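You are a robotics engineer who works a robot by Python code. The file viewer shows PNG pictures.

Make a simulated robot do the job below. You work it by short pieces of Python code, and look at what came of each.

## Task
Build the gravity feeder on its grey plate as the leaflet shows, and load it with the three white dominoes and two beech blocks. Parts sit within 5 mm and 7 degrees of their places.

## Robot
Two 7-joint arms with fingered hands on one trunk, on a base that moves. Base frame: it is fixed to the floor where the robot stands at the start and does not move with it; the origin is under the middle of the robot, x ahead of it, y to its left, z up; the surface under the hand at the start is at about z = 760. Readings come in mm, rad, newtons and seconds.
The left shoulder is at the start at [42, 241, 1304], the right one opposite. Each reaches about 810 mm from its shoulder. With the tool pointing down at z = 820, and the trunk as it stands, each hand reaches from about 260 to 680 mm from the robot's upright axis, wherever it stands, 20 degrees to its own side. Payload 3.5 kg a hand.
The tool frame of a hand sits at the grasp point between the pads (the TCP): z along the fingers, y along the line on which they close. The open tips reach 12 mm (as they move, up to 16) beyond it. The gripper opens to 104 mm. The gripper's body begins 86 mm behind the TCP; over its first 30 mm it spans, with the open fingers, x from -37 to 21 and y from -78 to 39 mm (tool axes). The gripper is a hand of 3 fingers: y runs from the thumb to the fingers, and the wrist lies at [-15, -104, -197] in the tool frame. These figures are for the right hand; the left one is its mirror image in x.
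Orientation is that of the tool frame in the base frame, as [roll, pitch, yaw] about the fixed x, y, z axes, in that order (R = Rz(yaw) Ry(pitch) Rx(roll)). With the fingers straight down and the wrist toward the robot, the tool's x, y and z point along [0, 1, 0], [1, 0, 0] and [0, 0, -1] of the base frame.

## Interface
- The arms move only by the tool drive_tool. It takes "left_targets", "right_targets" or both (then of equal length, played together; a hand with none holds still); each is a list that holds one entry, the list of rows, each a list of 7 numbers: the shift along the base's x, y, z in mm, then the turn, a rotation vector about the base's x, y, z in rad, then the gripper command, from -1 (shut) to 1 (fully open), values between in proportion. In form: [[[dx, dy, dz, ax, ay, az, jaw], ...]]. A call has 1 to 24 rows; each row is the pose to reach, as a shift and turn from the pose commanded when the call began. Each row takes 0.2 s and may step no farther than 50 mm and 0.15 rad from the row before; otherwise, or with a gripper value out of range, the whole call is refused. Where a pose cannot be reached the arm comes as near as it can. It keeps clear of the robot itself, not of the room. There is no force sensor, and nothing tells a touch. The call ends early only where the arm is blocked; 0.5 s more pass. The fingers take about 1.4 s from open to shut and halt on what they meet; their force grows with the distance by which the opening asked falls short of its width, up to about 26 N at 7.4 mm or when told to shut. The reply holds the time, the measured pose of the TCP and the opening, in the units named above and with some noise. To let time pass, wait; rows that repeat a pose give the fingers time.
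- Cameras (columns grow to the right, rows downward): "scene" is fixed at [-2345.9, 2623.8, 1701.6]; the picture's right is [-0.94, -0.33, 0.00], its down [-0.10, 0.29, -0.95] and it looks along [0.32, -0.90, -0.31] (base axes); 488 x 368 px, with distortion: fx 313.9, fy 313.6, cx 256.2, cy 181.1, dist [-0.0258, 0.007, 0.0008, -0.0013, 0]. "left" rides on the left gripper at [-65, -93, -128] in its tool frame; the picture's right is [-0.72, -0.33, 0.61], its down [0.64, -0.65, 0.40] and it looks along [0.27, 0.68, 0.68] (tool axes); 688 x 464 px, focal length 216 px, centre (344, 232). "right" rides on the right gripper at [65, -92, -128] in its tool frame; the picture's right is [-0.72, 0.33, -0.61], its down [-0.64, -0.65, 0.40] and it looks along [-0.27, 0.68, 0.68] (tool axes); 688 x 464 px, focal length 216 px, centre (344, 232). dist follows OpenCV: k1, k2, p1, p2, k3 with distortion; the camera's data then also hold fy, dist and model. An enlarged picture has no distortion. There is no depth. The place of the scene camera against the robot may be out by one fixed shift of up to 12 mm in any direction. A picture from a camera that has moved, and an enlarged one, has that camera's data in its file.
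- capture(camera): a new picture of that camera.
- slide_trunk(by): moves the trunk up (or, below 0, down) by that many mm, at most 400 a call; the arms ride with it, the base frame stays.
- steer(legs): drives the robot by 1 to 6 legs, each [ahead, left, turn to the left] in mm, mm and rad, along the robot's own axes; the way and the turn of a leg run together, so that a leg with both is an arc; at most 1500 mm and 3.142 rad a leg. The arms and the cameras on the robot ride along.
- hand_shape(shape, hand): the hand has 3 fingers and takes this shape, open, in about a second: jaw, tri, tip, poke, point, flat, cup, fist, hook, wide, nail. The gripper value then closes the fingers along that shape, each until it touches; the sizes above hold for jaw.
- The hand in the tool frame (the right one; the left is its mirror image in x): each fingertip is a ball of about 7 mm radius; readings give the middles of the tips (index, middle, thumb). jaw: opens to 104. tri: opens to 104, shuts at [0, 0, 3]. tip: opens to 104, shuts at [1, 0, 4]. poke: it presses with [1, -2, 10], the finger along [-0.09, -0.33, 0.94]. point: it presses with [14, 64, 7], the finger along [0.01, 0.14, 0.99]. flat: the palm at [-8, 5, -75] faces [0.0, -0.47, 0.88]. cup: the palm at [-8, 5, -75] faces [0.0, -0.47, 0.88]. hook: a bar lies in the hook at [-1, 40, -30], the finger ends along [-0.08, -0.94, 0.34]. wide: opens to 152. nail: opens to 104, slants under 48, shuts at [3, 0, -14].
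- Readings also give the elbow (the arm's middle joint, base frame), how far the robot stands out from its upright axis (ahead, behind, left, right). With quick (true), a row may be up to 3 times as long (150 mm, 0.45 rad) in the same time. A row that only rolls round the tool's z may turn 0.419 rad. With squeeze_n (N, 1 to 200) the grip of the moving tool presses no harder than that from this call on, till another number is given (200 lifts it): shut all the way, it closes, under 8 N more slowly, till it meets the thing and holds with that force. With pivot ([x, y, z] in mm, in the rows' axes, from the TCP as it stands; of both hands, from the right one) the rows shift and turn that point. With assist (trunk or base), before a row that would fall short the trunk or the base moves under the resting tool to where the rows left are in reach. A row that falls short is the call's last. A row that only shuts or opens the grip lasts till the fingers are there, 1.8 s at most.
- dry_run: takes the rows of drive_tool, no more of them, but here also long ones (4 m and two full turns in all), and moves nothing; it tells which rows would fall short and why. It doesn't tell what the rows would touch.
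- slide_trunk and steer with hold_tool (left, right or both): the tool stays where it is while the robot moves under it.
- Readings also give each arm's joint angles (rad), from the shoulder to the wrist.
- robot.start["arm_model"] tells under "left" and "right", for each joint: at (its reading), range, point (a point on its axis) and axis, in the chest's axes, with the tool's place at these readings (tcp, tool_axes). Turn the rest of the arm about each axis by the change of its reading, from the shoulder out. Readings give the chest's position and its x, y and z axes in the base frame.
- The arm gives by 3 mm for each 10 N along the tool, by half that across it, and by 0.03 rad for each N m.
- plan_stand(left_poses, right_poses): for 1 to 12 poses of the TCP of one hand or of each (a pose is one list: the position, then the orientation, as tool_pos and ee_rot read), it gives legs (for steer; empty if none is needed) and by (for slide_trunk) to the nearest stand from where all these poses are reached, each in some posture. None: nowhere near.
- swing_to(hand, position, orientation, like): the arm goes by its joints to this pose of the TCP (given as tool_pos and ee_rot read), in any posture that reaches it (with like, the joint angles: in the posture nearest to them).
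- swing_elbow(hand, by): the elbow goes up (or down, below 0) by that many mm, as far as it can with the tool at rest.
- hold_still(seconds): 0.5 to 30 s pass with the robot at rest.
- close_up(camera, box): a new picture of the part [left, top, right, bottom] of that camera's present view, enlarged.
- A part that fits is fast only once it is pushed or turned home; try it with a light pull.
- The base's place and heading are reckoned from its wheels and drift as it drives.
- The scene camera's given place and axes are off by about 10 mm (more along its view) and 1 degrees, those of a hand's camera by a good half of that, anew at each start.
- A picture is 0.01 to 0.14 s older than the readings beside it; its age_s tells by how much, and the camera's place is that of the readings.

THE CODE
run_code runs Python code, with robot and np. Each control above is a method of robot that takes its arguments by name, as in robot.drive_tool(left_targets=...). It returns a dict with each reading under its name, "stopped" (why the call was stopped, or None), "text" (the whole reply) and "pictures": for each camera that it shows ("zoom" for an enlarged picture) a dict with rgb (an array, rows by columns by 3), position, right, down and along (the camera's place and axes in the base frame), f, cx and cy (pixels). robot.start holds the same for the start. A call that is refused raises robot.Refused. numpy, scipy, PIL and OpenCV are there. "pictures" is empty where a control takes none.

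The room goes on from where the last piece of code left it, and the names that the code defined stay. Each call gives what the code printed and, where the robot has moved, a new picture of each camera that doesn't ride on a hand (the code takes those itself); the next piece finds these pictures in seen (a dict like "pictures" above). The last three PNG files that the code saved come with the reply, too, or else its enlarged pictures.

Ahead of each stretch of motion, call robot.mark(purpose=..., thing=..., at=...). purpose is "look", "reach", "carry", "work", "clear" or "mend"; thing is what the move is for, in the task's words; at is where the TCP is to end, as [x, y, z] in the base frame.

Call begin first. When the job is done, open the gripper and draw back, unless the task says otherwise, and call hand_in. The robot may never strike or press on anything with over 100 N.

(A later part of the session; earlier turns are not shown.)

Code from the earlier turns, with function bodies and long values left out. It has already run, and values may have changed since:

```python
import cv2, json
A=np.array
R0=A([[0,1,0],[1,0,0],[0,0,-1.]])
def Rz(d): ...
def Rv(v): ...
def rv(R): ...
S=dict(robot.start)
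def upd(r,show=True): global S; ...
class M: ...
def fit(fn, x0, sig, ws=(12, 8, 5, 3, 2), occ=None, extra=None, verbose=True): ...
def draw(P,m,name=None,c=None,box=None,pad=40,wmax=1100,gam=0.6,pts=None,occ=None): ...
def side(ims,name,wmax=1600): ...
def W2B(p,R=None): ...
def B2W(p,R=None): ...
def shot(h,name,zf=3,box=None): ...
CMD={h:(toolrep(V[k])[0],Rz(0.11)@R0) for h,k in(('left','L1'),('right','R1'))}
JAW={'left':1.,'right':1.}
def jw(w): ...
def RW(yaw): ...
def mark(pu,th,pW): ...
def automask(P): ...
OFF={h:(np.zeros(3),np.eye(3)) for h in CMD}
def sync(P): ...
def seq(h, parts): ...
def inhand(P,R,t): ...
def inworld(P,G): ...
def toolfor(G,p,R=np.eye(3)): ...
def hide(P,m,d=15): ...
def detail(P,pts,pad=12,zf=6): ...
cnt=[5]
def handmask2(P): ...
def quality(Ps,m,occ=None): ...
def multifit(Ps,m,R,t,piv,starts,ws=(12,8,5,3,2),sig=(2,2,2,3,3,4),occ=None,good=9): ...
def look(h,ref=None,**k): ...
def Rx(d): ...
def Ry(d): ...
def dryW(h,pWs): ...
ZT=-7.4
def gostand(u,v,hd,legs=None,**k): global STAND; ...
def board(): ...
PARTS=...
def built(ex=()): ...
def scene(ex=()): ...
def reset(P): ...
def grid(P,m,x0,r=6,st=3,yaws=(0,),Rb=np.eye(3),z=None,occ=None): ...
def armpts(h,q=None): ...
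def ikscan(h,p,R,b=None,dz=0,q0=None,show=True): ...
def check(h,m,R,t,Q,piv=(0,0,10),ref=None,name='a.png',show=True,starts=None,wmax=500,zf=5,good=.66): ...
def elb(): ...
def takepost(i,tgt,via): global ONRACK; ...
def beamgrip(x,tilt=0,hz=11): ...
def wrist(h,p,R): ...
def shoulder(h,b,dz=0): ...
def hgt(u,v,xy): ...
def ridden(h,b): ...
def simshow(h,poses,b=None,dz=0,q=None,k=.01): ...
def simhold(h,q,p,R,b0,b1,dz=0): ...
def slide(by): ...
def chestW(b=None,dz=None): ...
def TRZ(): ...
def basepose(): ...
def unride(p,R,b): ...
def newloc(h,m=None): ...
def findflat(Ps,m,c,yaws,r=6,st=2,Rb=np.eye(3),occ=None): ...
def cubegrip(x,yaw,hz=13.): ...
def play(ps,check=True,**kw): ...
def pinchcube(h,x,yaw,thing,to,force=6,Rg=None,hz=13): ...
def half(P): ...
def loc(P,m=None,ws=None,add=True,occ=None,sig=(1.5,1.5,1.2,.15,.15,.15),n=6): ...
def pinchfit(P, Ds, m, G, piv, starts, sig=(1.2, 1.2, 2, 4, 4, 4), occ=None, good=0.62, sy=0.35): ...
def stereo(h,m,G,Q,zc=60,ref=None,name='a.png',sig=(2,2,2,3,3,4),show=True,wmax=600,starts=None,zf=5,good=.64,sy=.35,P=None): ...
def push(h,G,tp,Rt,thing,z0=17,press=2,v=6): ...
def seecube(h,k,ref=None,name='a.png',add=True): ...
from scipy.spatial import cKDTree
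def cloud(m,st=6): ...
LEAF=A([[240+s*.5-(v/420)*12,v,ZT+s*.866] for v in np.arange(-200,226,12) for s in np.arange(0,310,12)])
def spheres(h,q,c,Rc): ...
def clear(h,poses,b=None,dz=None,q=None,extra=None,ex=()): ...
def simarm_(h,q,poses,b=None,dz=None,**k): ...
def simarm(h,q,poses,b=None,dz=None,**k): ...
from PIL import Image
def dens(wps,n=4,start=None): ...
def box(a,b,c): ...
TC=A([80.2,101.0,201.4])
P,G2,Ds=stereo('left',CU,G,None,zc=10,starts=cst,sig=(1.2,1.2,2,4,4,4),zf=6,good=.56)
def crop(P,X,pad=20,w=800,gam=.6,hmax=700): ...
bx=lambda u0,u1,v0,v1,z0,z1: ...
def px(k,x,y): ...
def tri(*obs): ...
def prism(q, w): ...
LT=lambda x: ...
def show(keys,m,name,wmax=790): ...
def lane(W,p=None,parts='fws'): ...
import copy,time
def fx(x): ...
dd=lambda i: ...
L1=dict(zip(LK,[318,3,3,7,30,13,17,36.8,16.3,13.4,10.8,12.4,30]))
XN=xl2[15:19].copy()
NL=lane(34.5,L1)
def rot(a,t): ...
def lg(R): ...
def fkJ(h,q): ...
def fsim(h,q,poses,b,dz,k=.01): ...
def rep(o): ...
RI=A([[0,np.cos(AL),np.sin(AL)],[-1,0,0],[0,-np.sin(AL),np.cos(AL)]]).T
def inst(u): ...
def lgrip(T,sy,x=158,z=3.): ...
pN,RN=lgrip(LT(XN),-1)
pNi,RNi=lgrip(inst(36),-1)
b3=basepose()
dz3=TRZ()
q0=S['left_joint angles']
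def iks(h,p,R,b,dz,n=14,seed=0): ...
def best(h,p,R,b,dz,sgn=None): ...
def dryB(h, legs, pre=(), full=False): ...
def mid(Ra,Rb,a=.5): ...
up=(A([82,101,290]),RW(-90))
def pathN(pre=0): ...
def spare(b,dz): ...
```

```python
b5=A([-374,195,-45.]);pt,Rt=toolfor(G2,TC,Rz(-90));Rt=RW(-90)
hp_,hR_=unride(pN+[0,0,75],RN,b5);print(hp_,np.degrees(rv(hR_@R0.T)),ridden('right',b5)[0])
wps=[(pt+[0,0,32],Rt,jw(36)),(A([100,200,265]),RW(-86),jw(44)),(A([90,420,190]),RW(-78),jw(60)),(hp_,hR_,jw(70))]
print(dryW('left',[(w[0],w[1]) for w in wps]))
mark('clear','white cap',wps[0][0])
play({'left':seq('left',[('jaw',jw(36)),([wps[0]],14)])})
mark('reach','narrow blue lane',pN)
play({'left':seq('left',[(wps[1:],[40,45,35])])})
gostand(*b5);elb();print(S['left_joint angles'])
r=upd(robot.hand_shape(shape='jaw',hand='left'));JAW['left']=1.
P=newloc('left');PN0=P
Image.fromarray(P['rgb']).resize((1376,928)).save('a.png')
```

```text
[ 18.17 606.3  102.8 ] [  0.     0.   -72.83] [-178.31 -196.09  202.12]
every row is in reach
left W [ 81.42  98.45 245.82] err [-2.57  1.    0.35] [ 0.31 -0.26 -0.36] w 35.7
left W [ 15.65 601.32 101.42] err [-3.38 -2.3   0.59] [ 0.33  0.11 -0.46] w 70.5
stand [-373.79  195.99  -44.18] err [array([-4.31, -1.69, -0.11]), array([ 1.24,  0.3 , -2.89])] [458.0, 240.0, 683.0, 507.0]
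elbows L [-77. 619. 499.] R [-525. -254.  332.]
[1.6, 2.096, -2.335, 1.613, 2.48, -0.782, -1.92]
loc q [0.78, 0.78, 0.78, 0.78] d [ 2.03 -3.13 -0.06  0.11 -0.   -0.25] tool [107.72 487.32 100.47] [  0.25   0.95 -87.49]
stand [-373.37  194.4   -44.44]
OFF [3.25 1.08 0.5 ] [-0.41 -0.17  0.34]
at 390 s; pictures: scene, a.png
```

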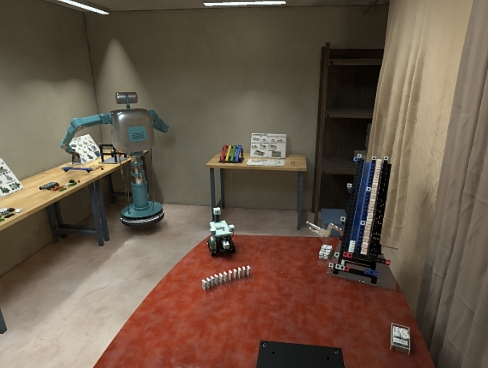

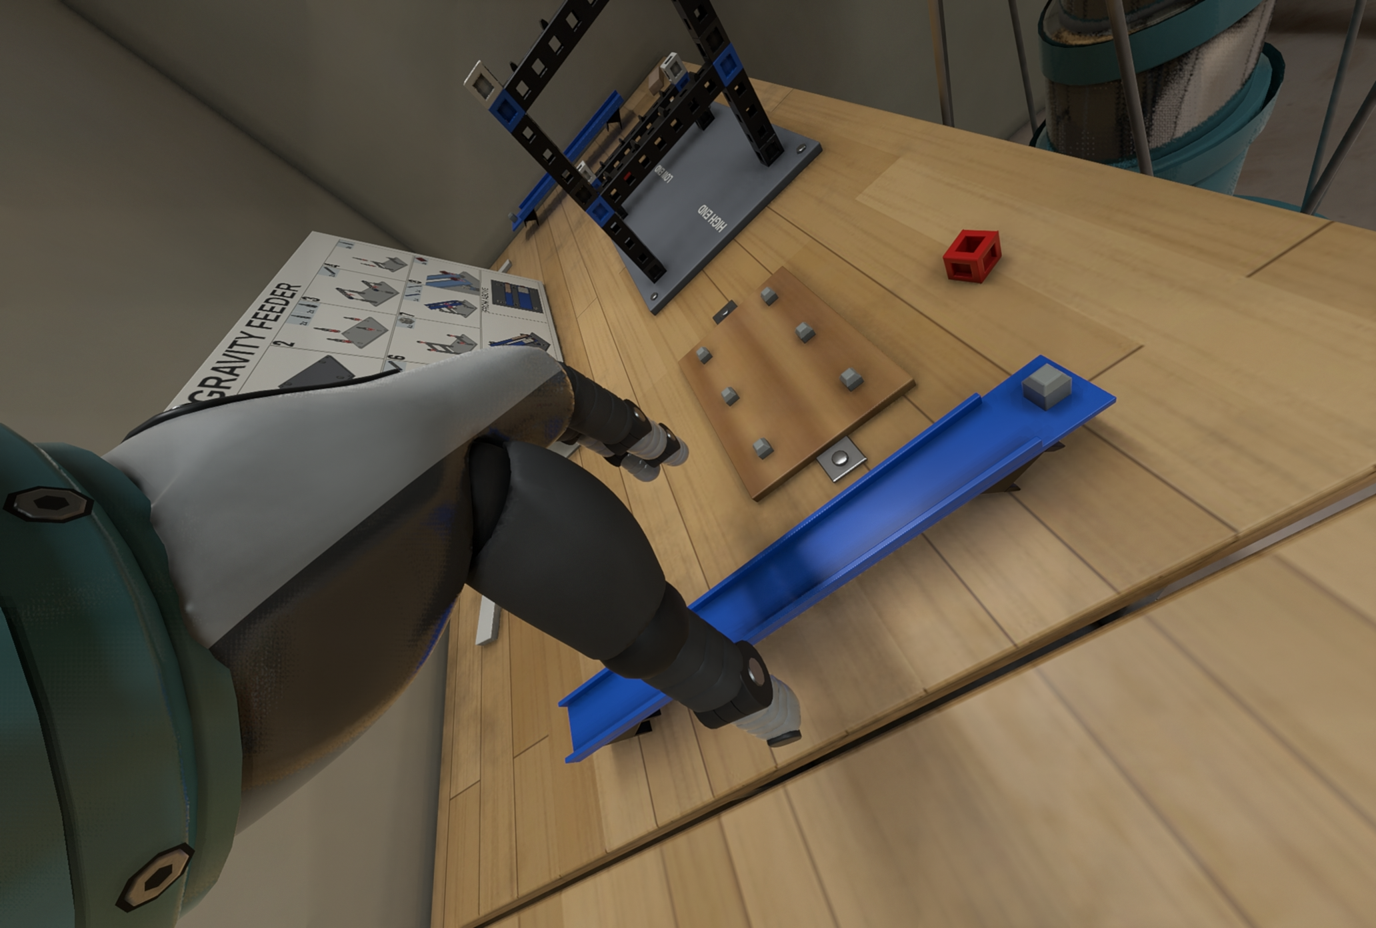

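```python
m0=NL.T(*LT(XN));D=detail(P,m0.h.reshape(-1,3),zf=5,pad=10);handmask2(D)
def f1(x,W=34.5,p=L1): return lane(W,p).T(*LT(x))
res=[]
for dv in(-3,-1.5,0,1.5):
    x,sd=fit(lambda x:[(D,f1(x),None)],XN+[0,dv,0,0],[3,3,1,.5],ws=(8,5,3,2),verbose=False);res.append((quality([D],f1(x)),x));print(res[-1])
x=max(res,key=lambda e:e[0])[1]
def f2(x): return lane(x[4],dict(L1,tw=x[5],hw=x[6],tf=x[7],L=x[8],xp=x[9],xb=x[10],xw=x[11])).T(*LT(x))
x,sd=fit(lambda x:[(D,f2(x),None)],np.r_[x,34.5,3,7,3,318,13,36.8,30],[2,2,1,.5,1,.3,.5,.3,.5,1,1,1],ws=(3,2,2));print(x,sd)
draw(D,f2(x),'a.png',wmax=1500);xN2=x
```

```text
(0.5980062063108706, array([-46.07, 478.51,   1.99,  25.01]))
(0.22695234871962808, array([-44.4 , 481.54,   1.54,  24.85]))
(0.20983673171366246, array([-44.6 , 482.22,   1.88,  25.09]))
(0.13191106503536706, array([-44.45, 484.15,   1.55,  24.87]))
fit [(2252, 1672, 0.4)]
[-46.04 478.81   2.02  25.25  33.98   2.83   7.48   2.9  318.13  13.1   36.88  30.24] [0.1  0.1  0.01 0.21 0.05 0.03 0.08 0.09 0.37 0.07 0.17 0.15]
at 399 s; pictures: a.png
```

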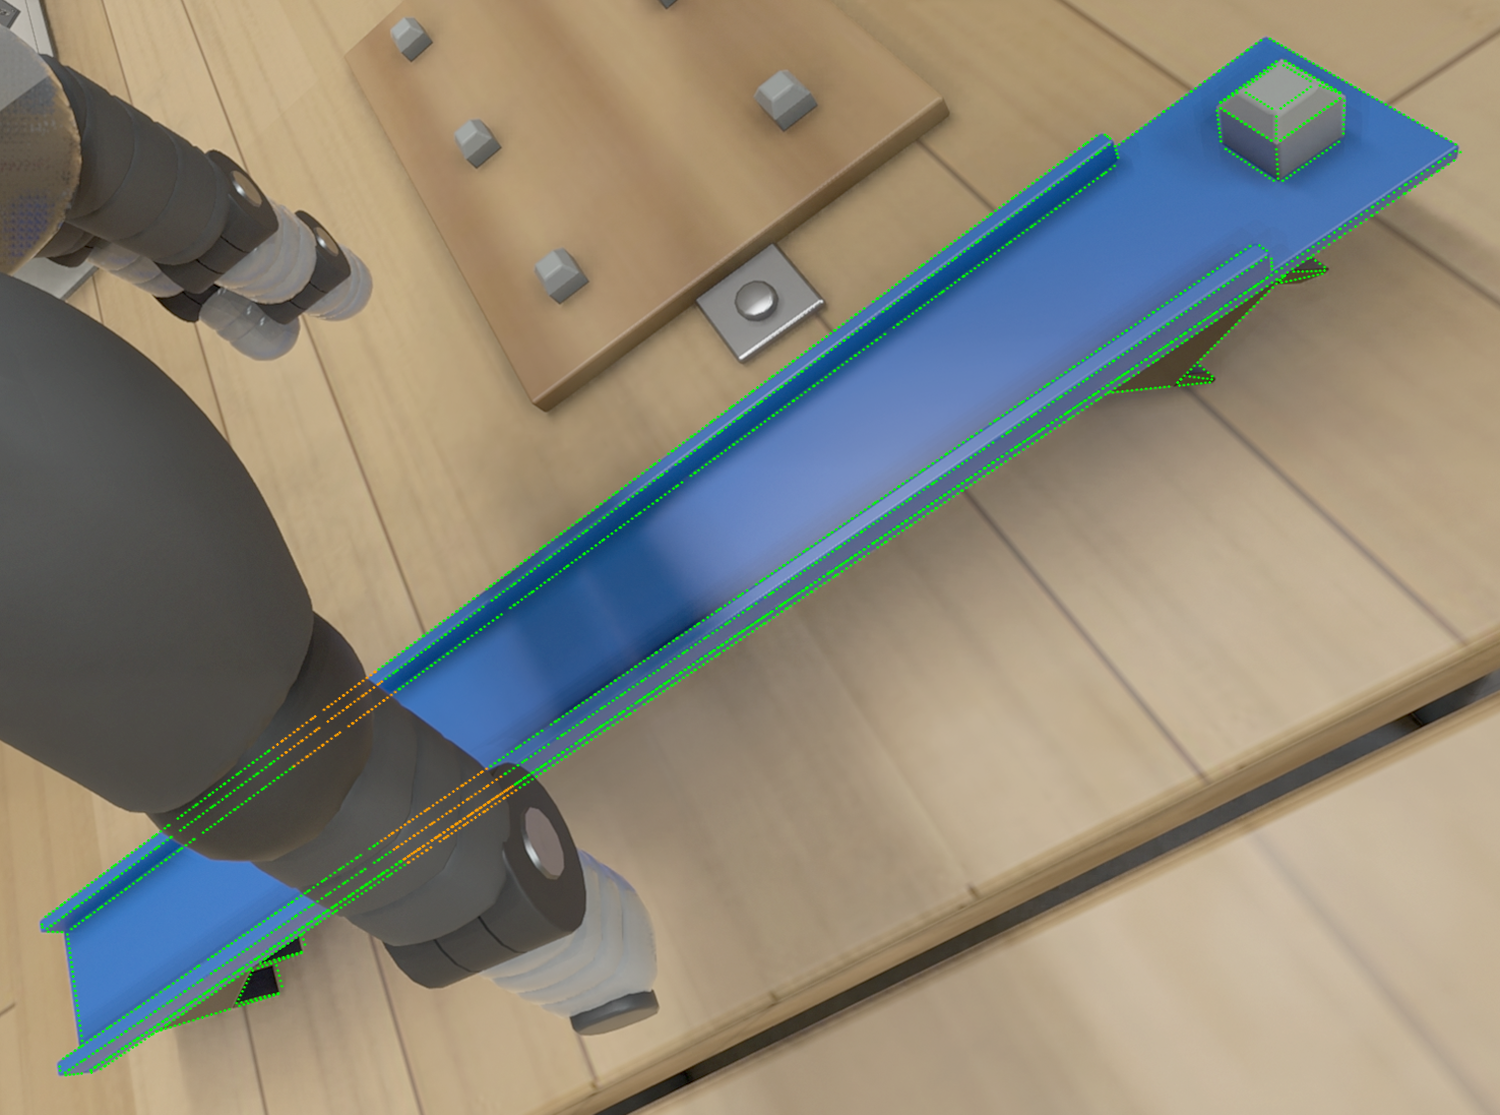

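```python
for i in range(4):
    r=robot.capture(camera='left');print([(k,v) for k,v in r.items() if k not in('pictures',)][:3],r['pictures']['left']['position']);time.sleep(1)
r=robot.dry_run(left_targets=[[[0,0,0,0,0,0,1]]]);print(r['text'])
side([cv2.resize(robot.capture(camera=c)['pictures'][c]['rgb'],None,fx=1.15,fy=1.15) for c in('left','right')],'a.png')
```

```text
[('stopped', None), ('text', 'taken'), ('taken', '')] [299.5 436.  998.7]
[('stopped', None), ('text', 'taken'), ('taken', '')] [299.5 436.  998.7]
[('stopped', None), ('text', 'taken'), ('taken', '')] [299.5 436.  998.7]
[('stopped', None), ('text', 'taken'), ('taken', '')] [299.5 436.  998.7]
every row is in reach
left fingertips at the last pose, as now bent (base frame): [[394.0, 311.0, 864.0], [412.0, 311.0, 864.0], [369.0, 423.0, 868.0]]
at 408 s; pictures: scene, a.png
```

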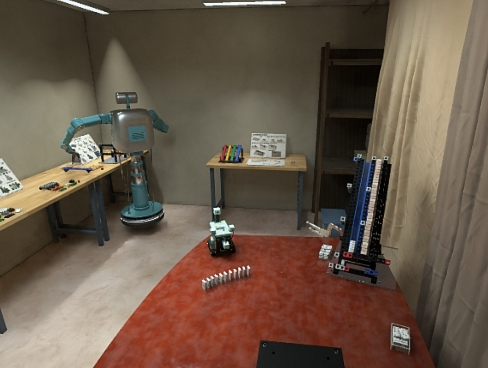

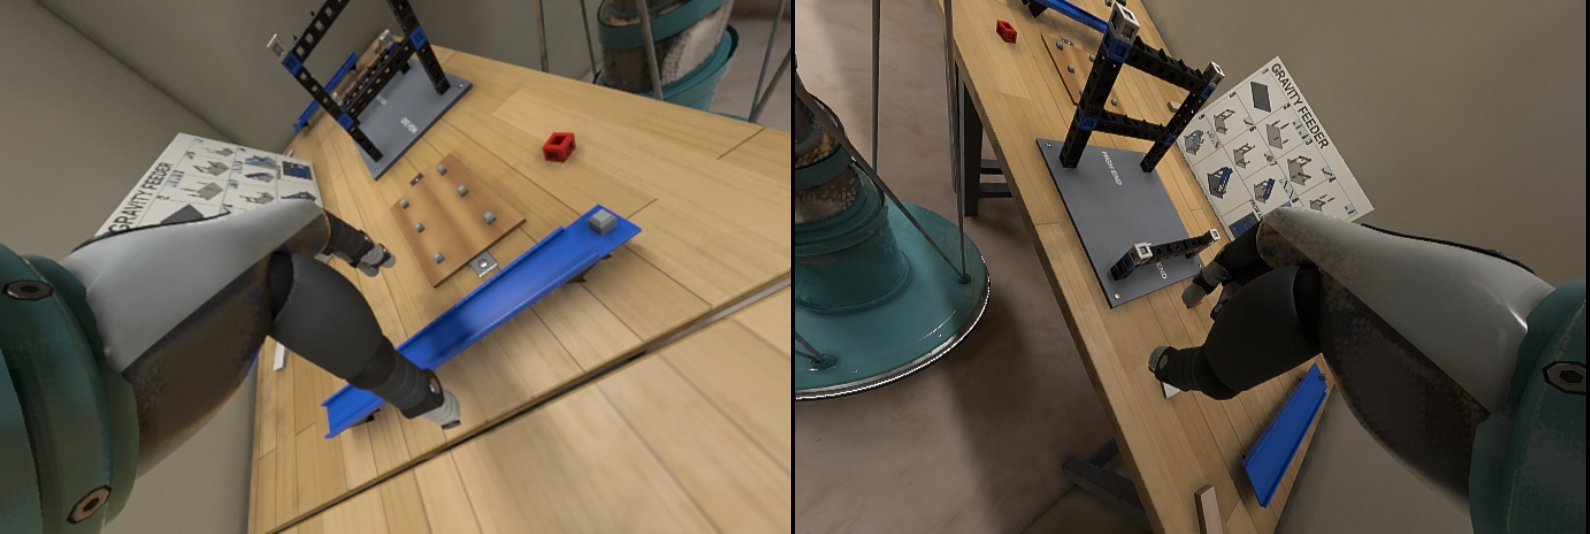

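```python
ims=[]
for c in('left','right','scene'):
    a=[robot.capture(camera=c)['pictures'][c]['rgb'].astype(np.float32) for i in range(5)]
    a=A([cv2.GaussianBlur(x,(0,0),1) for x in a]);sdv=a.std(0).mean(-1);print(c,sdv.mean(),sdv.max(),np.unravel_index(sdv.argmax(),sdv.shape))
    ims.append(np.dstack([np.clip(sdv*40,0,255).astype(np.uint8)]*3))
side(ims,'a.png')
for i in range(3):
    r=upd(robot.hold_still(seconds=.5));print(r['time'] if 'time' in r else list(r)[:12],S['left_joint angles'],S['right_joint angles'],S['left_fingertips'],S['chest position'])
print(r['text'])
```

```text
left 4.545167 8.981351 (np.int64(231), np.int64(430))
right 1.8949561 30.943514 (np.int64(245), np.int64(168))
scene 0.2647034 1.3800645 (np.int64(159), np.int64(80))
['stopped', 'text', 'time_s', 'left_tool_pos', 'left_ee_rot', 'left_gripper_width', 'left_shape', 'left_fingertips', 'left_joint angles', 'left_elbow', 'right_tool_pos', 'right_ee_rot'] [1.6, 2.096, -2.335, 1.613, 2.48, -0.782, -1.92] [0.689, 0.742, -0.737, 1.96, 1.271, -1.279, -0.478] [[-5.4, 54.1, 3.8], [11.1, 58.5, 4.4], [-0.5, -60.7, 2.3]] [12.0, -47.8, 1283.9]
['stopped', 'text', 'time_s', 'left_tool_pos', 'left_ee_rot', 'left_gripper_width', 'left_shape', 'left_fingertips', 'left_joint angles', 'left_elbow', 'right_tool_pos', 'right_ee_rot'] [1.6, 2.096, -2.335, 1.613, 2.48, -0.782, -1.92] [0.689, 0.742, -0.737, 1.96, 1.271, -1.279, -0.478] [[-5.4, 54.1, 3.8], [11.1, 58.5, 4.4], [-0.5, -60.7, 2.3]] [12.0, -47.8, 1283.9]
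['stopped', 'text', 'time_s', 'left_tool_pos', 'left_ee_rot', 'left_gripper_width', 'left_shape', 'left_fingertips', 'left_joint angles', 'left_elbow', 'right_tool_pos', 'right_ee_rot'] [1.6, 2.096, -2.335, 1.613, 2.48, -0.782, -1.92] [0.689, 0.742, -0.737, 1.96, 1.271, -1.279, -0.478] [[-5.4, 54.1, 3.8], [11.1, 58.5, 4.4], [-0.5, -60.7, 2.3]] [12.0, -47.8, 1283.9]
time_s: 420.8
left_tool_pos: [384.6, 363.5, 869.4]
left_ee_rot: [-3.129, 0.007, 0.274]
left_gripper_width: 98.0
left_shape: jaw
left_fingertips: [[-5.4, 54.1, 3.8], [11.1, 58.5, 4.4], [-0.5, -60.7, 2.3]]
left_joint angles: [1.6, 2.096, -2.335, 1.613, 2.48, -0.782, -1.92]
left_elbow: [180.3, 448.7, 1267.2]
right_tool_pos: [269.3, -364.6, 966.9]
right_ee_rot: [-3.14, 0.001, 2.342]
right_gripper_width: 36.1
right_shape: tip
right_fingertips: [[-0.6, 24.7, 3.9], [-8.8, -3.8, -48.1], [-0.1, -26.1, 3.3]]
right_joint angles: [0.689, 0.742, -0.737, 1.96, 1.271, -1.279, -0.478]
right_elbow: [-61.1, -503.8, 1100.2]
trunk travel left (down, up): [-378.0, 376.0]
robot x, y, heading: [-10.8, -31.2, -0.544]
stands out: [458.0, 240.0, 682.0, 507.0]
chest position: [12.0, -47.8, 1283.9]
chest axes: [[0.8535, -0.5158, -0.0737], [0.5172, 0.8558, 0.0], [0.0631, -0.0381, 0.9973]]
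at 421 s; pictures: scene, a.png
```

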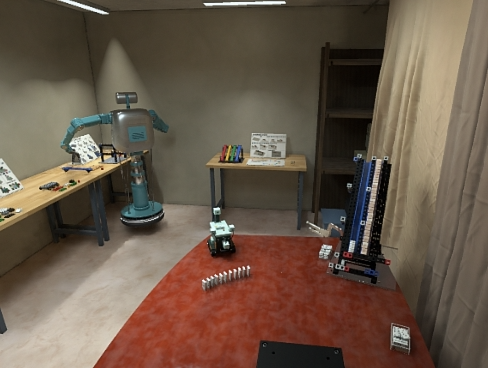

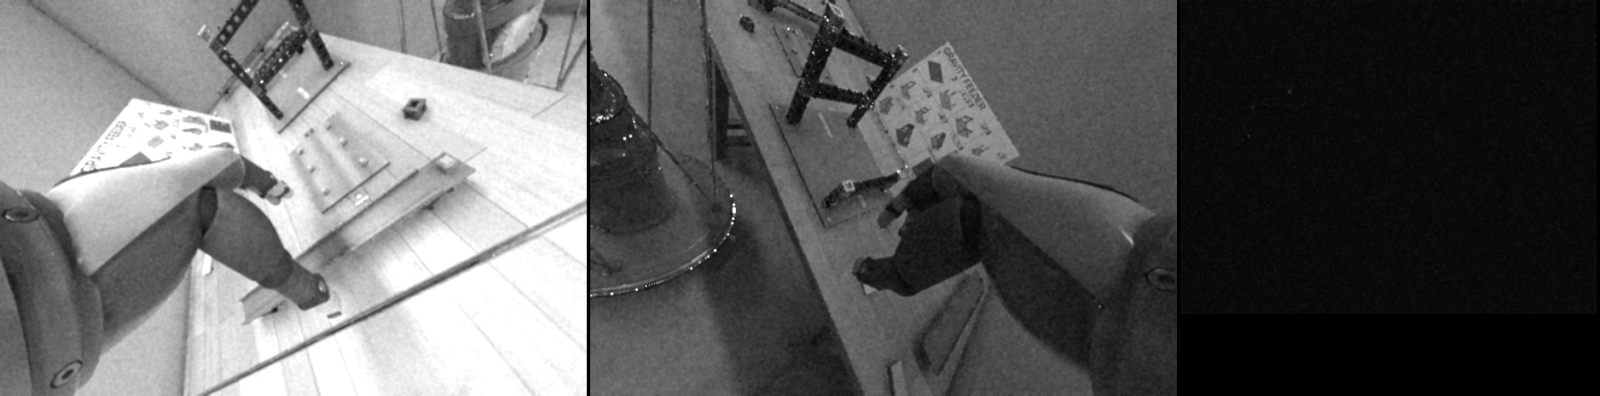

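```python
from scipy.spatial import ConvexHull
L1.update(hw=7.5,tw=3,xp=13,xb=36.85);NL=lane(34,L1);WL=lane(58,L1);XN=xN2[:4].copy()
def com(m,wts=None):
    Vs=[];Cs=[]
    for hx in m.h:
        H=ConvexHull(hx);c=hx.mean(0);v=A([abs(np.linalg.det(hx[s]-c))/6 for s in H.simplices]);cc=A([(hx[s].sum(0)+c)/4 for s in H.simplices]);Vs.append(v.sum());Cs.append(v@cc/v.sum())
    Vs=A(Vs)*(1 if wts is None else A(wts));return (Vs@A(Cs)/Vs.sum()).round(1),round(Vs.sum()/1000,1)
for m in(NL,WL): print(com(m),com(m,[1]*5+[0]*6),com(m,[1,0,0,1,1]+[1]*6),com(m,[1,0,0,1,1]+[0]*6))
pN,RN=lgrip(LT(XN),-1,x=159.,z=2.3);print(pN)
mark('reach','narrow blue lane',pN)
play({'left':seq('left',[([(pN+[0,0,30],RN,jw(56)),(pN+[0,0,6],RN,jw(50))],[16,10])])});print(S['time_s'],S['left_fingertips'],S['left_joint angles']);elb()
for i in range(3): robot.capture(camera='left');time.sleep(1)
```

```text
(array([160.4,   0. ,  -4. ]), np.float64(75.7)) (array([157.3,   0. ,   0.3]), np.float64(47.3)) (array([164.1,   0. ,  -4.3]), np.float64(73.8)) (array([163.3,   0. ,  -0. ]), np.float64(45.4))
(array([160. ,   0. ,  -3.4]), np.float64(98.6)) (array([157.9,   0. ,  -0.3]), np.float64(70.2)) (array([162.9,   0. ,  -3.6]), np.float64(96.7)) (array([161.8,   0. ,  -0.5]), np.float64(68.3))
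[112.86 484.41  27.55]
left W [113.06 484.15  32.43] err [-3.   -1.29 -1.62] [ 0.37 -0.02 -0.42] w 49.6
423.9 [[-6.6, 32.3, 4.2], [11.3, 32.5, 3.8], [0.0, -33.6, 3.5]] [2.244, 2.311, -2.573, 1.384, 1.99, -1.023, -1.806]
elbows L [-105.  597.  386.] R [-529. -255.  335.]
at 424 s; pictures: scene
```

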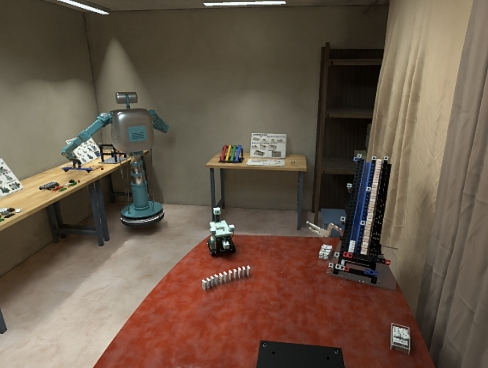

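```python
P=look('left');D=detail(P,NL.T(*LT(XN)).h.reshape(-1,3),zf=4,pad=10);handmask2(D)
x,sd=fit(lambda x:[(D,NL.T(*LT(x)),None)],XN,[2,2,1,1],ws=(10,6,4,3,2));print(x,sd,quality([D],NL.T(*LT(x))));draw(D,NL.T(*LT(x)),'a.png',wmax=1300);XN1=x
pN,RN=lgrip(LT(x),-1,x=158.5,z=2.3);pNi,RNi=lgrip(inst(36),-1,x=158.5,z=2.3)
carryN=[(pN+[0,0,20],RN),(pN+[10,-10,80],RN),(A([175,400,190]),RW(-55)),(A([200,230,255]),RW(-20)),(A([140,60,275]),mid(RW(0),RNi,.35)),(pNi+[15,0,80],RNi),(pNi+[0,0,30],RNi)]
print(dryW('left',[(pN,RN)]+carryN+[(pNi,RNi),(pNi,Rx(10)@RNi)]))
o=fsim('left',S['left_joint angles'],[(pN,RN)]+carryN+[(pNi,RNi)],basepose(),TRZ())
for a in o[::5]: print(a[0].round(2),a[1].round(0),round(a[2],1))
```

```text
loc q [0.81, 0.81, 0.8, 0.8] d [-0.1   0.8   0.89  0.11  0.02 -0.04] tool [112.91 485.01  33.57] [  0.17   0.1  -88.02]
OFF [3.35 0.48 0.48] [-0.59 -0.16  0.38]
fit [(2251, 1252, 0.86)]
[-46.39 478.75   2.11  26.29] [0.07 0.07 0.01 0.1 ] 0.5237375086811707
every row is in reach
[ 2.27  2.32 -2.57  1.37  1.97 -1.03 -1.8 ] [-109.  595.  382.] 7.7
[ 2.07  2.32 -2.31  1.61  1.96 -1.1  -1.6 ] [-120.  613.  420.] 0.0
[ 1.95  2.3  -2.19  1.84  1.85 -0.87 -1.09] [-121.  620.  444.] 0.0
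[ 1.75  2.2  -2.05  2.05  1.55 -0.63 -0.36] [-96. 622. 486.] 0.0
[ 1.71  2.03 -1.98  2.25  0.98 -0.74  0.57] [-47. 607. 496.] 0.0
[ 1.71  1.74 -1.9   2.32  0.77 -1.07  1.19] [ 28. 561. 504.] 0.0
[ 1.61  1.36 -1.75  2.32  0.77 -1.47  1.57] [ 99. 473. 507.] 0.0
[ 1.52  0.97 -1.6   2.16  0.86 -1.82  1.78] [133. 361. 491.] 0.0
[ 1.47  0.61 -1.56  1.9   0.92 -2.01  1.85] [122. 253. 469.] 27.2
[ 1.52  0.23 -1.77  1.55  1.11 -2.01  1.87] [ 74. 151. 474.] 40.9
at 424 s; pictures: scene, a.png
```

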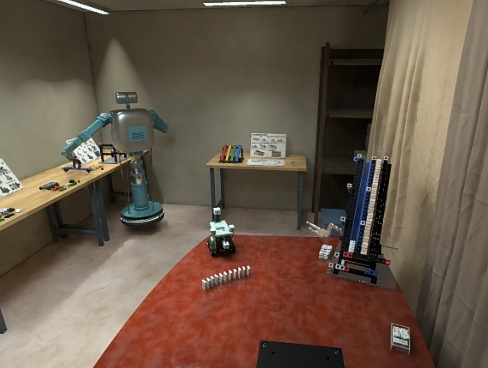

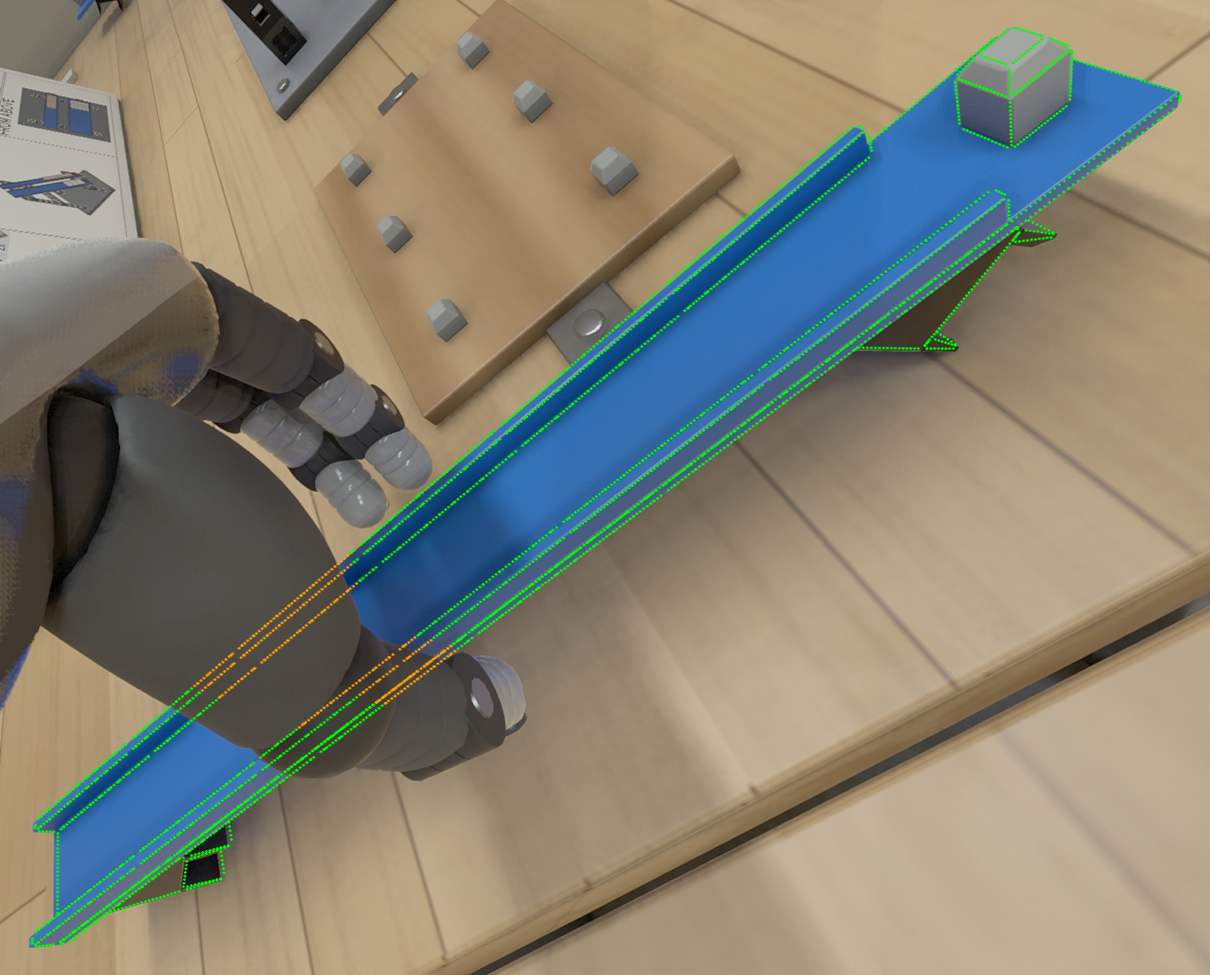

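```python
def lanefit(h,m,G,ref=None,name='a.png',sig=(1.5,1.5,1.5,2,2,1),piv=(159,0,0),locate=True,P=None,zf=4,occ=None,starts=None):
    if P is None: cnt[0]+=1;P=shot(h,h[0].upper()+str(cnt[0]))
    automask(P)
    if locate:
        held=m.T(*inworld(P,G))
        for hx in held.h: hide(P,M([hx]),25)
        loc(P,ref)
    pts=m.T(*inworld(P,G)).h.reshape(-1,3);pts=pts[((pts-P['t'])@P['R'][:,2])>20];D=detail(P,pts,zf=zf,pad=14);handmask2(D)
    R,t=inworld(P,G);ey=R[:,1]
    st=starts or [np.r_[0,0,0,ey*a] for a in(0,1.5,-1.5,3,-3,5,-5)]+[np.r_[R[:,2]*-2,ey*a] for a in(0,1.5,-1.5,3,-3)]
    R,t=multifit([D],m,R,t,piv,st,ws=(10,6,4,3,2),sig=sig,occ=occ,good=.5);G2=inhand(P,R,t)
    print('t',S['time_s'],'turn in hand (lane xyz, deg)',np.degrees(rv(G[0].T@G2[0])),'tips',((A(S[h+'_fingertips'])-G2[1])@G2[0]).round(1).tolist(),'w',S[h+'_gripper_width'])
    draw(D,m.T(R,t)+(occ or M()),name,wmax=1200,box=[0,0,9999,9999]);sync(P);lanefit.D=D;return P,G2,R,t
Rl,tl=LT(XN1);GN=(RN.T@Rl,RN.T@(tl-pN))
play({'left':seq('left',[([(pN,RN,jw(45))],5),('jaw',-1)])},squeeze_n=8);print(S['time_s'],S['left_fingertips'])
assert 28<S['left_gripper_width']<37
mark('carry','narrow blue lane',pNi)
play({'left':seq('left',[([(pN+[0,0,22],RN,-1)],8)])})
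P,G,R_,t_=lanefit('left',NL,GN,locate=False)
```

```text
left W [112.75 483.3   27.43] err [-2.32 -1.56 -1.65] [ 0.62 -0.01 -0.55] w 30.3
425.8 [[-6.8, 21.4, 4.6], [11.0, 21.7, 3.9], [0.6, -22.7, 3.1]]
left W [111.04 484.73  50.23] err [-4.32 -0.56 -0.85] [ 0.62 -0.01 -0.55] w 29.4
quality [0.55]
fit [(2286, 1511, 0.55)]
obj d [ 0.05 -0.03 -0.09  0.09  0.07 -0.02] sd [0.09 0.06 0.08 0.08 0.06 0.04]
t 426.9 turn in hand (lane xyz, deg) [-0.24  1.18  0.  ] tips [[151.2, -22.4, -2.5], [168.2, -22.3, -1.6], [157.8, 22.5, -0.2]] w 29.4
OFF [ 3.76  1.33 -0.17] [-0.6  -0.01  0.54]
at 427 s; pictures: scene, a.png
```

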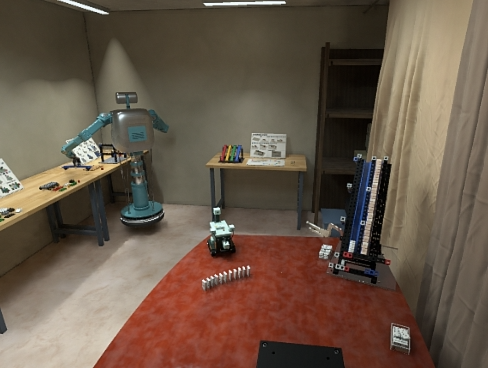

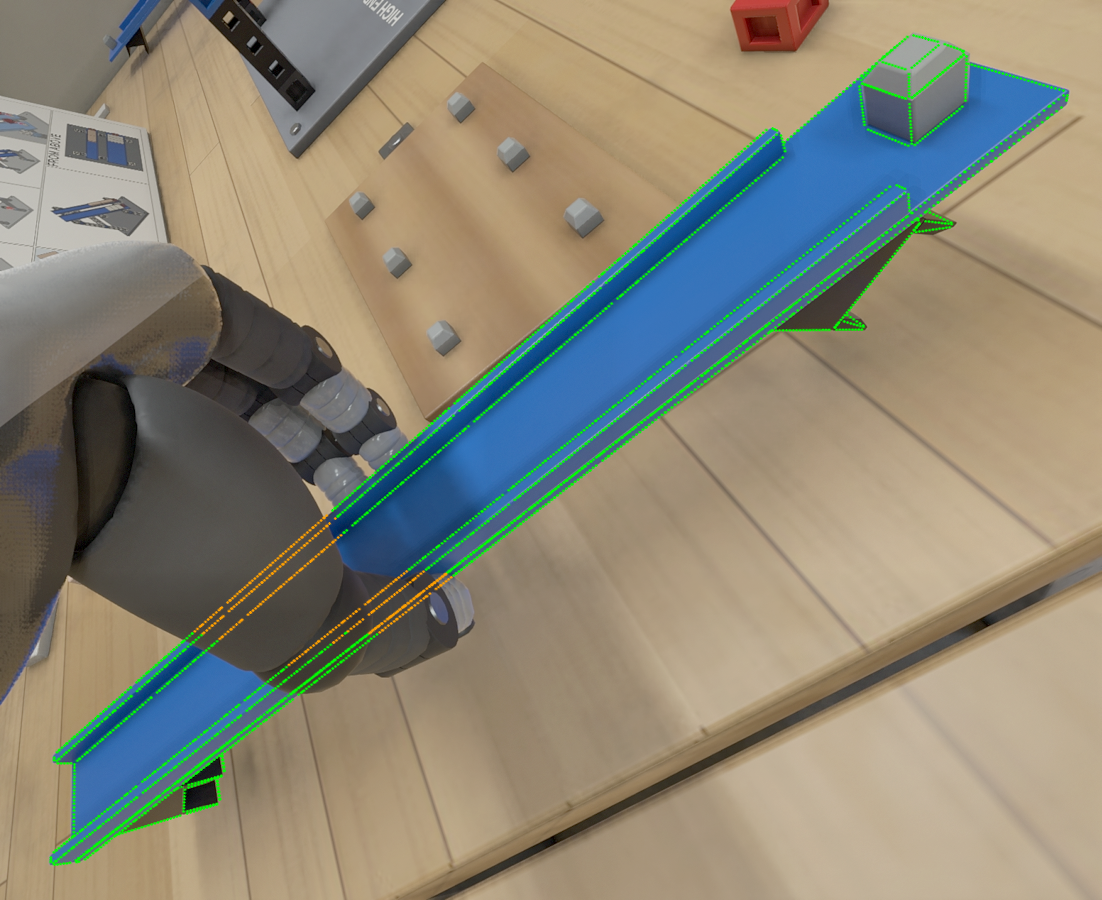

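```python
G1=G
play({'left':seq('left',[([(pN+[10,-10,75],RN,-1)],20)])})
P,G,R_,t_=lanefit('left',NL,G1,locate=False);print(S['left_joint angles'])
```

```text
left W [123.08 474.38 102.93] err [-2.67 -1.28 -0.49] [ 0.59  0.12 -0.3 ] w 29.4
quality [0.58]
fit [(2277, 1606, 0.52)]
obj d [-0.08 -0.06 -0.09  0.02 -0.01  0.02] sd [0.12 0.06 0.08 0.09 0.06 0.04]
t 428.1 turn in hand (lane xyz, deg) [-0.03 -0.4   0.14] tips [[152.1, -22.2, -2.2], [169.1, -22.2, -1.4], [158.8, 22.6, 0.1]] w 29.4
OFF [2.   1.87 0.07] [-0.48 -0.33  0.31]
[2.061, 2.297, -2.334, 1.595, 1.979, -1.075, -1.613]
at 428 s; pictures: scene, a.png
```

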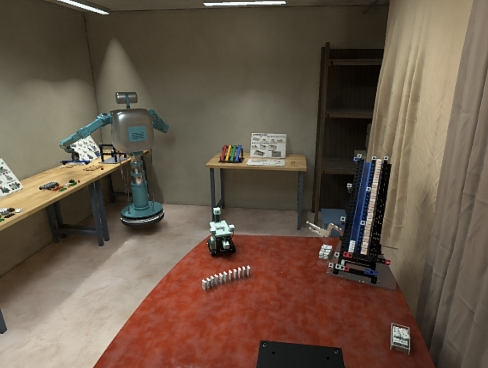

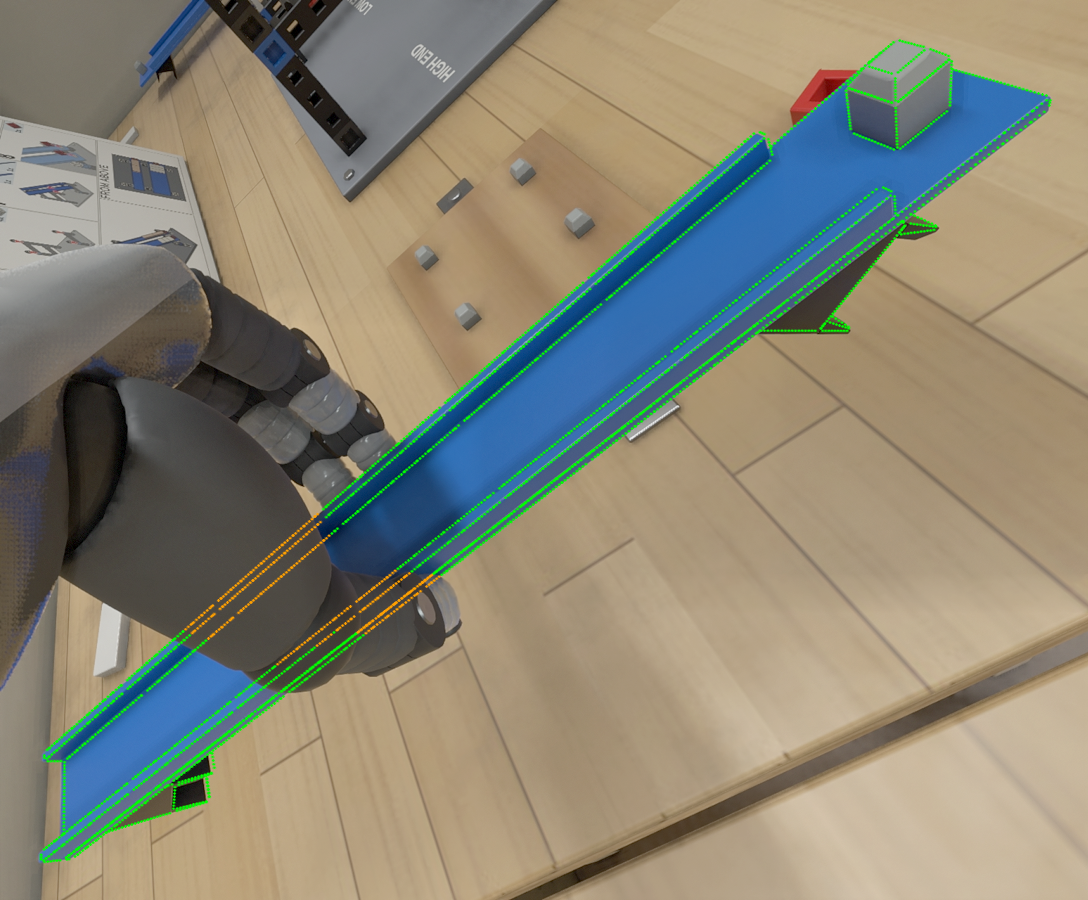

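```python
def heldclear(m,G,rows,h,ex=(),extra=None):
    pc=cloud(m);T1=cKDTree(cloud(built(ex)+(extra or M())));T2=cKDTree(LEAF);o=[]
    for p,R,j in rows:
        pt,Rt=B2W(p-OFF[h][0],OFF[h][1].T@R);X=(pc@G[0].T+G[1])@Rt.T+pt
        o.append((T1.query(X)[0].min(),T2.query(X)[0].min(),X[:,1].min()+565,X[:,2].min()-ZT))
    o=A(o);print('held vs build',o[:,0].round(0).astype(int).tolist(),'leaflet %.0f wall %.0f bench %.0f'%tuple(o[:,1:].min(0)));return o
Ri_,ti_=inst(35.8);ph,Rh=toolfor(G,ti_,Ri_)
wps=[(A([175,400,190]),RW(-55),-1),(A([200,235,262]),RW(-20),-1),(A([140,60,282]),mid(RW(0),Rh,.35),-1),(ph+[20,0,85],Rh,-1),(ph+[0,0,55],Rh,-1),(ph+[0,0,30],Rh,-1)]
rows=seq('left',[(wps,[38,40,36,30,20,12])]);print(len(rows));o=heldclear(NL,G,rows,'left')
print(dryW('left',[(w[0],w[1]) for w in wps]+[(ph,Rh)]))
```

```text
24
held vs build [323, 290, 258, 224, 193, 151, 106, 65, 43, 44, 50, 52, 64, 65, 66, 62, 54, 54, 54, 46, 33, 25, 19, 13] leaflet 146 wall 424 bench 81
every row is in reach
at 428 s; pictures: scene
```

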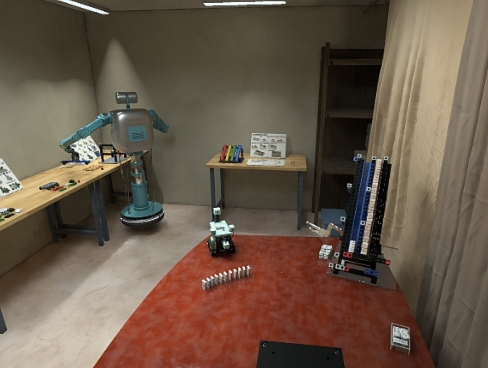

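```python
wps[-1]=(ph+[0,0,33],Rh,-1)
mark('carry','narrow blue lane',ph)
play({'left':seq('left',[(wps,[38,40,36,30,20,12])])});print(S['left_joint angles']);elb()
G1=G;P,G,R_,t_=lanefit('left',NL,G1,occ=built())
def saddles(R,t,u):
    o=[]
    for xb,tg in((L1['xb'],[u,-99.8,61.2]),(L1['xb']+244.2,[u,100.4,201.3])): o.append(R@A([xb,0,-L1['d']])+t-tg)
    print('saddle offsets low',o[0].round(1),'high',o[1].round(1),'turn',np.degrees(rv(RI.T@R)).round(1));return o
saddles(R_,t_,35.8)
Qr=robot.capture(camera='right')['pictures']['right'];Image.fromarray(Qr['rgb']).resize((1376,928)).save('b.png')
```

```text
left W [ 35.22 -10.51 180.83] err [-3.43 -2.08  1.11] [-0.34  0.44 -0.09] w 30.5
[1.632, 0.021, -2.124, 1.396, 1.391, -1.833, 1.962]
elbows L [ 36. 107. 494.] R [-525. -259.  332.]
loc q [0.72, 0.72, 0.72, 0.72] d [-0.39  1.42  0.33 -0.25 -0.11  0.11] tool [ 35.1   -9.63 180.56] [34.86  0.61  0.19]
quality [0.64]
fit [(2269, 1749, 0.48)]
obj d [ 0.    0.03 -0.   -0.02  0.   -0.01] sd [0.05 0.07 0.09 0.05 0.07 0.04]
t 433.3 turn in hand (lane xyz, deg) [ 1.15  0.89 -0.24] tips [[151.5, -22.3, -2.3], [168.4, -22.2, -1.2], [158.0, 21.8, -1.2]] w 30.5
OFF [ 3.76  1.26 -0.84] [ 0.47 -0.33 -0.02]
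saddle offsets low [-2.2 -1.2 37.6] high [-1.9  3.  31.2] turn [ 1.5  1.8 -0.1]
at 433 s; pictures: scene, a.png, b.png
```

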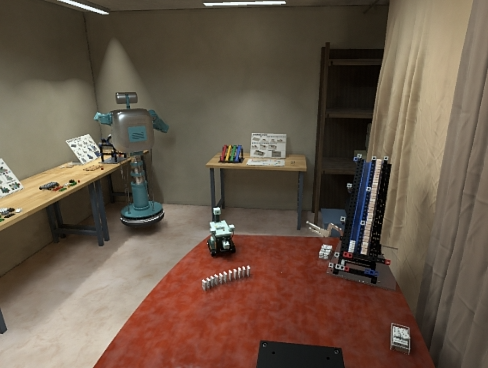

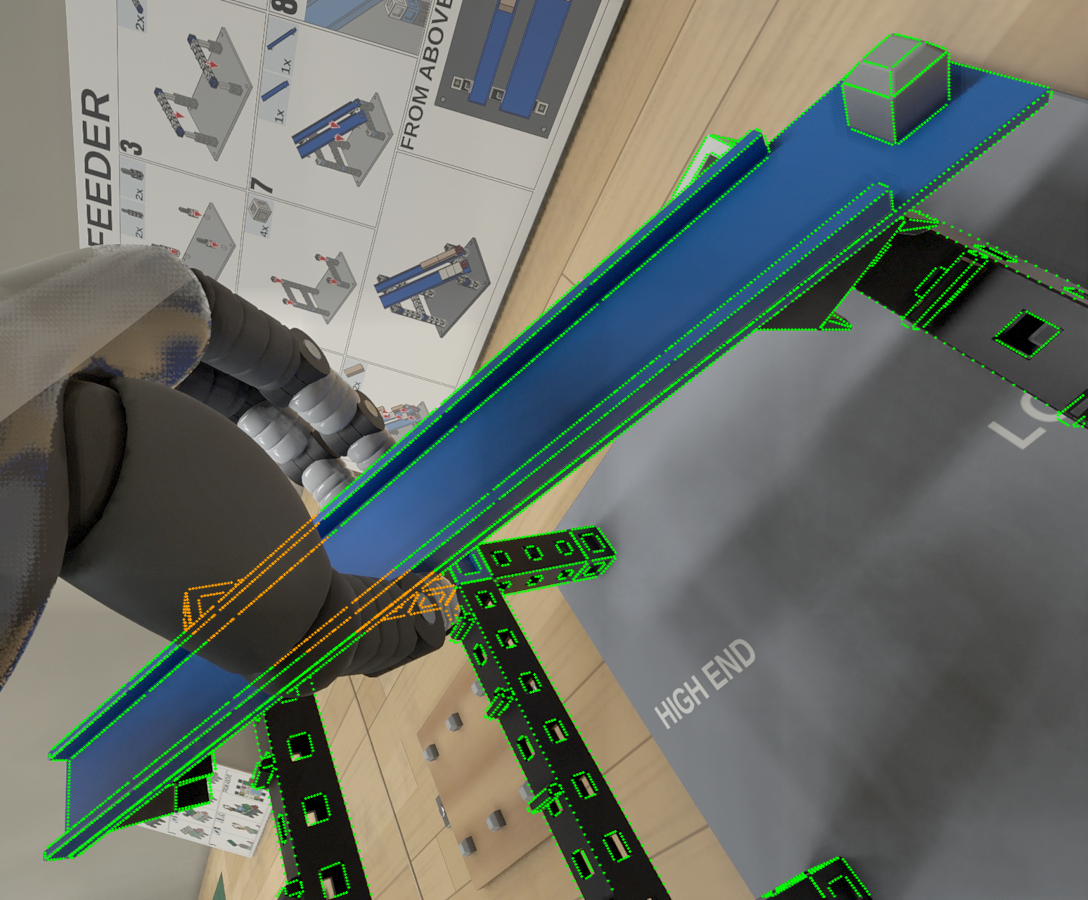

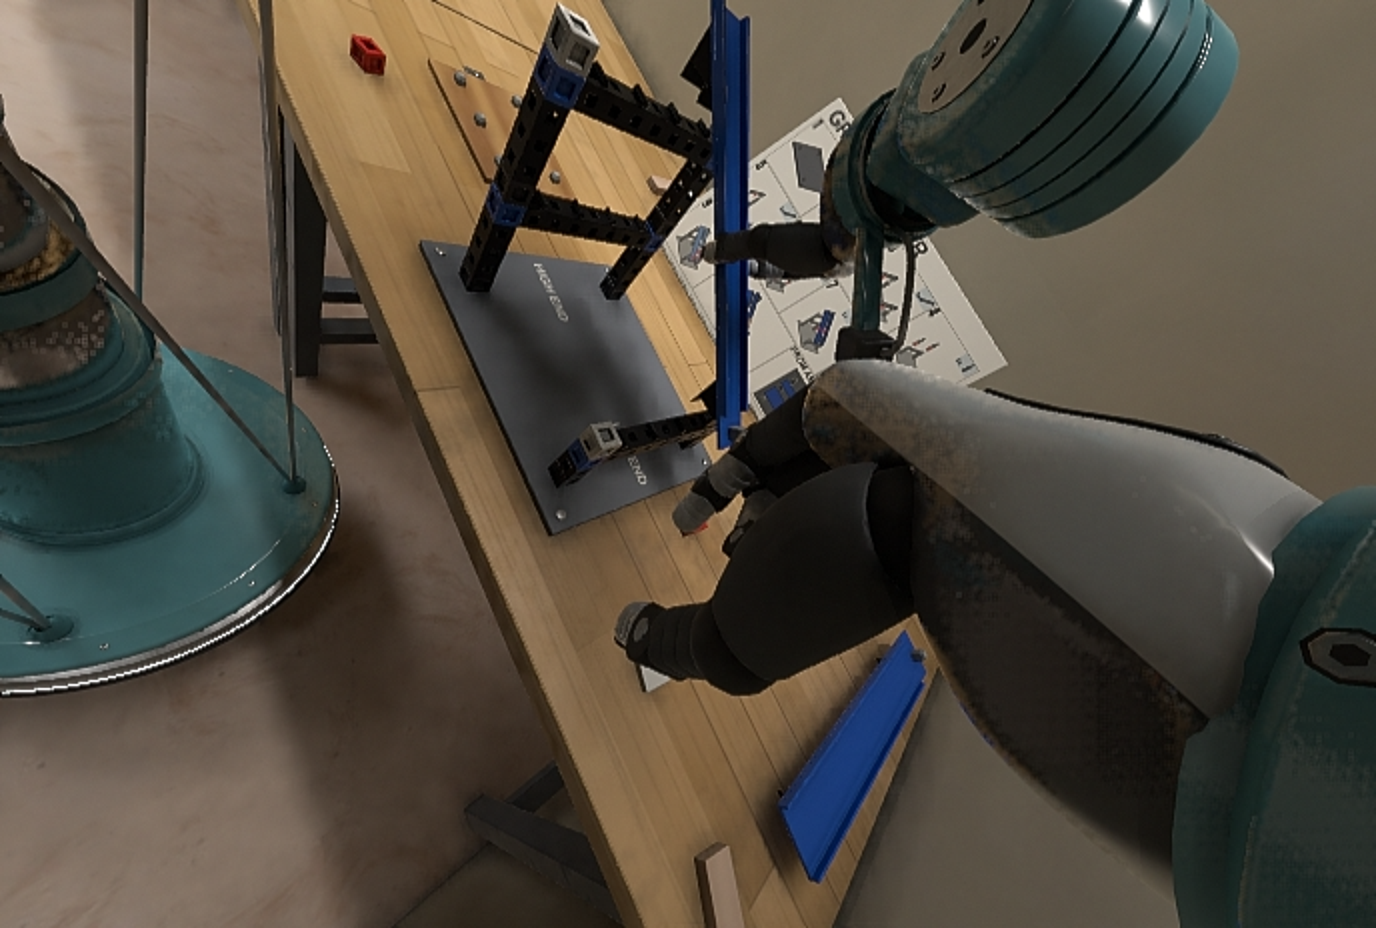

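```python
print([(k,PARTS[k][2].round(1),np.degrees(rv(PARTS[k][1])).round(1)) for k in PARTS if k[0]=='B'])
ph,Rh=toolfor(G,ti_,Ri_);mark('carry','narrow blue lane',ph)
play({'left':seq('left',[([(ph+[0,0,24],Rh,-1),(ph+[0,0,16],Rh,-1)],6)])})
G1=G;P,G,R_,t_=lanefit('left',NL,G1,occ=built());saddles(R_,t_,35.8)
```

```text
[('B1', array([ -0.2, 100.4,  81.1]), array([0., 0., 0.])), ('B2', array([  0. , -99.8,  41.1]), array([0., 0., 0.])), ('B3', array([  0.1, 100.5, 181.3]), array([ 0.2, -0.2, -0.2]))]
left W [ 37.75 -10.69 159.93] err [-2.78 -0.64 -1.08] [-0.38  0.71 -0.08] w 30.5
loc q [0.72, 0.71, 0.65, 0.65] d [ 0.29  1.71  1.02 -0.27  0.08  0.17] tool [ 37.7   -9.2  160.75] [36.61 -0.49 -0.11]
quality [0.65]
fit [(2264, 1758, 0.44)]
obj d [-0.01  0.01  0.01 -0.   -0.01 -0.01] sd [0.05 0.07 0.1  0.05 0.07 0.04]
t 434.5 turn in hand (lane xyz, deg) [0.04 0.02 0.04] tips [[151.6, -22.3, -2.3], [168.5, -22.2, -1.2], [158.2, 21.8, -1.2]] w 30.5
OFF [ 3.18 -0.8   0.26] [ 0.61 -0.67 -0.21]
saddle offsets low [ 0.9  1.7 14.9] high [ 0.9  1.7 14.6] turn [ 0.4  0.1 -0. ]
at 435 s; pictures: scene, a.png
```

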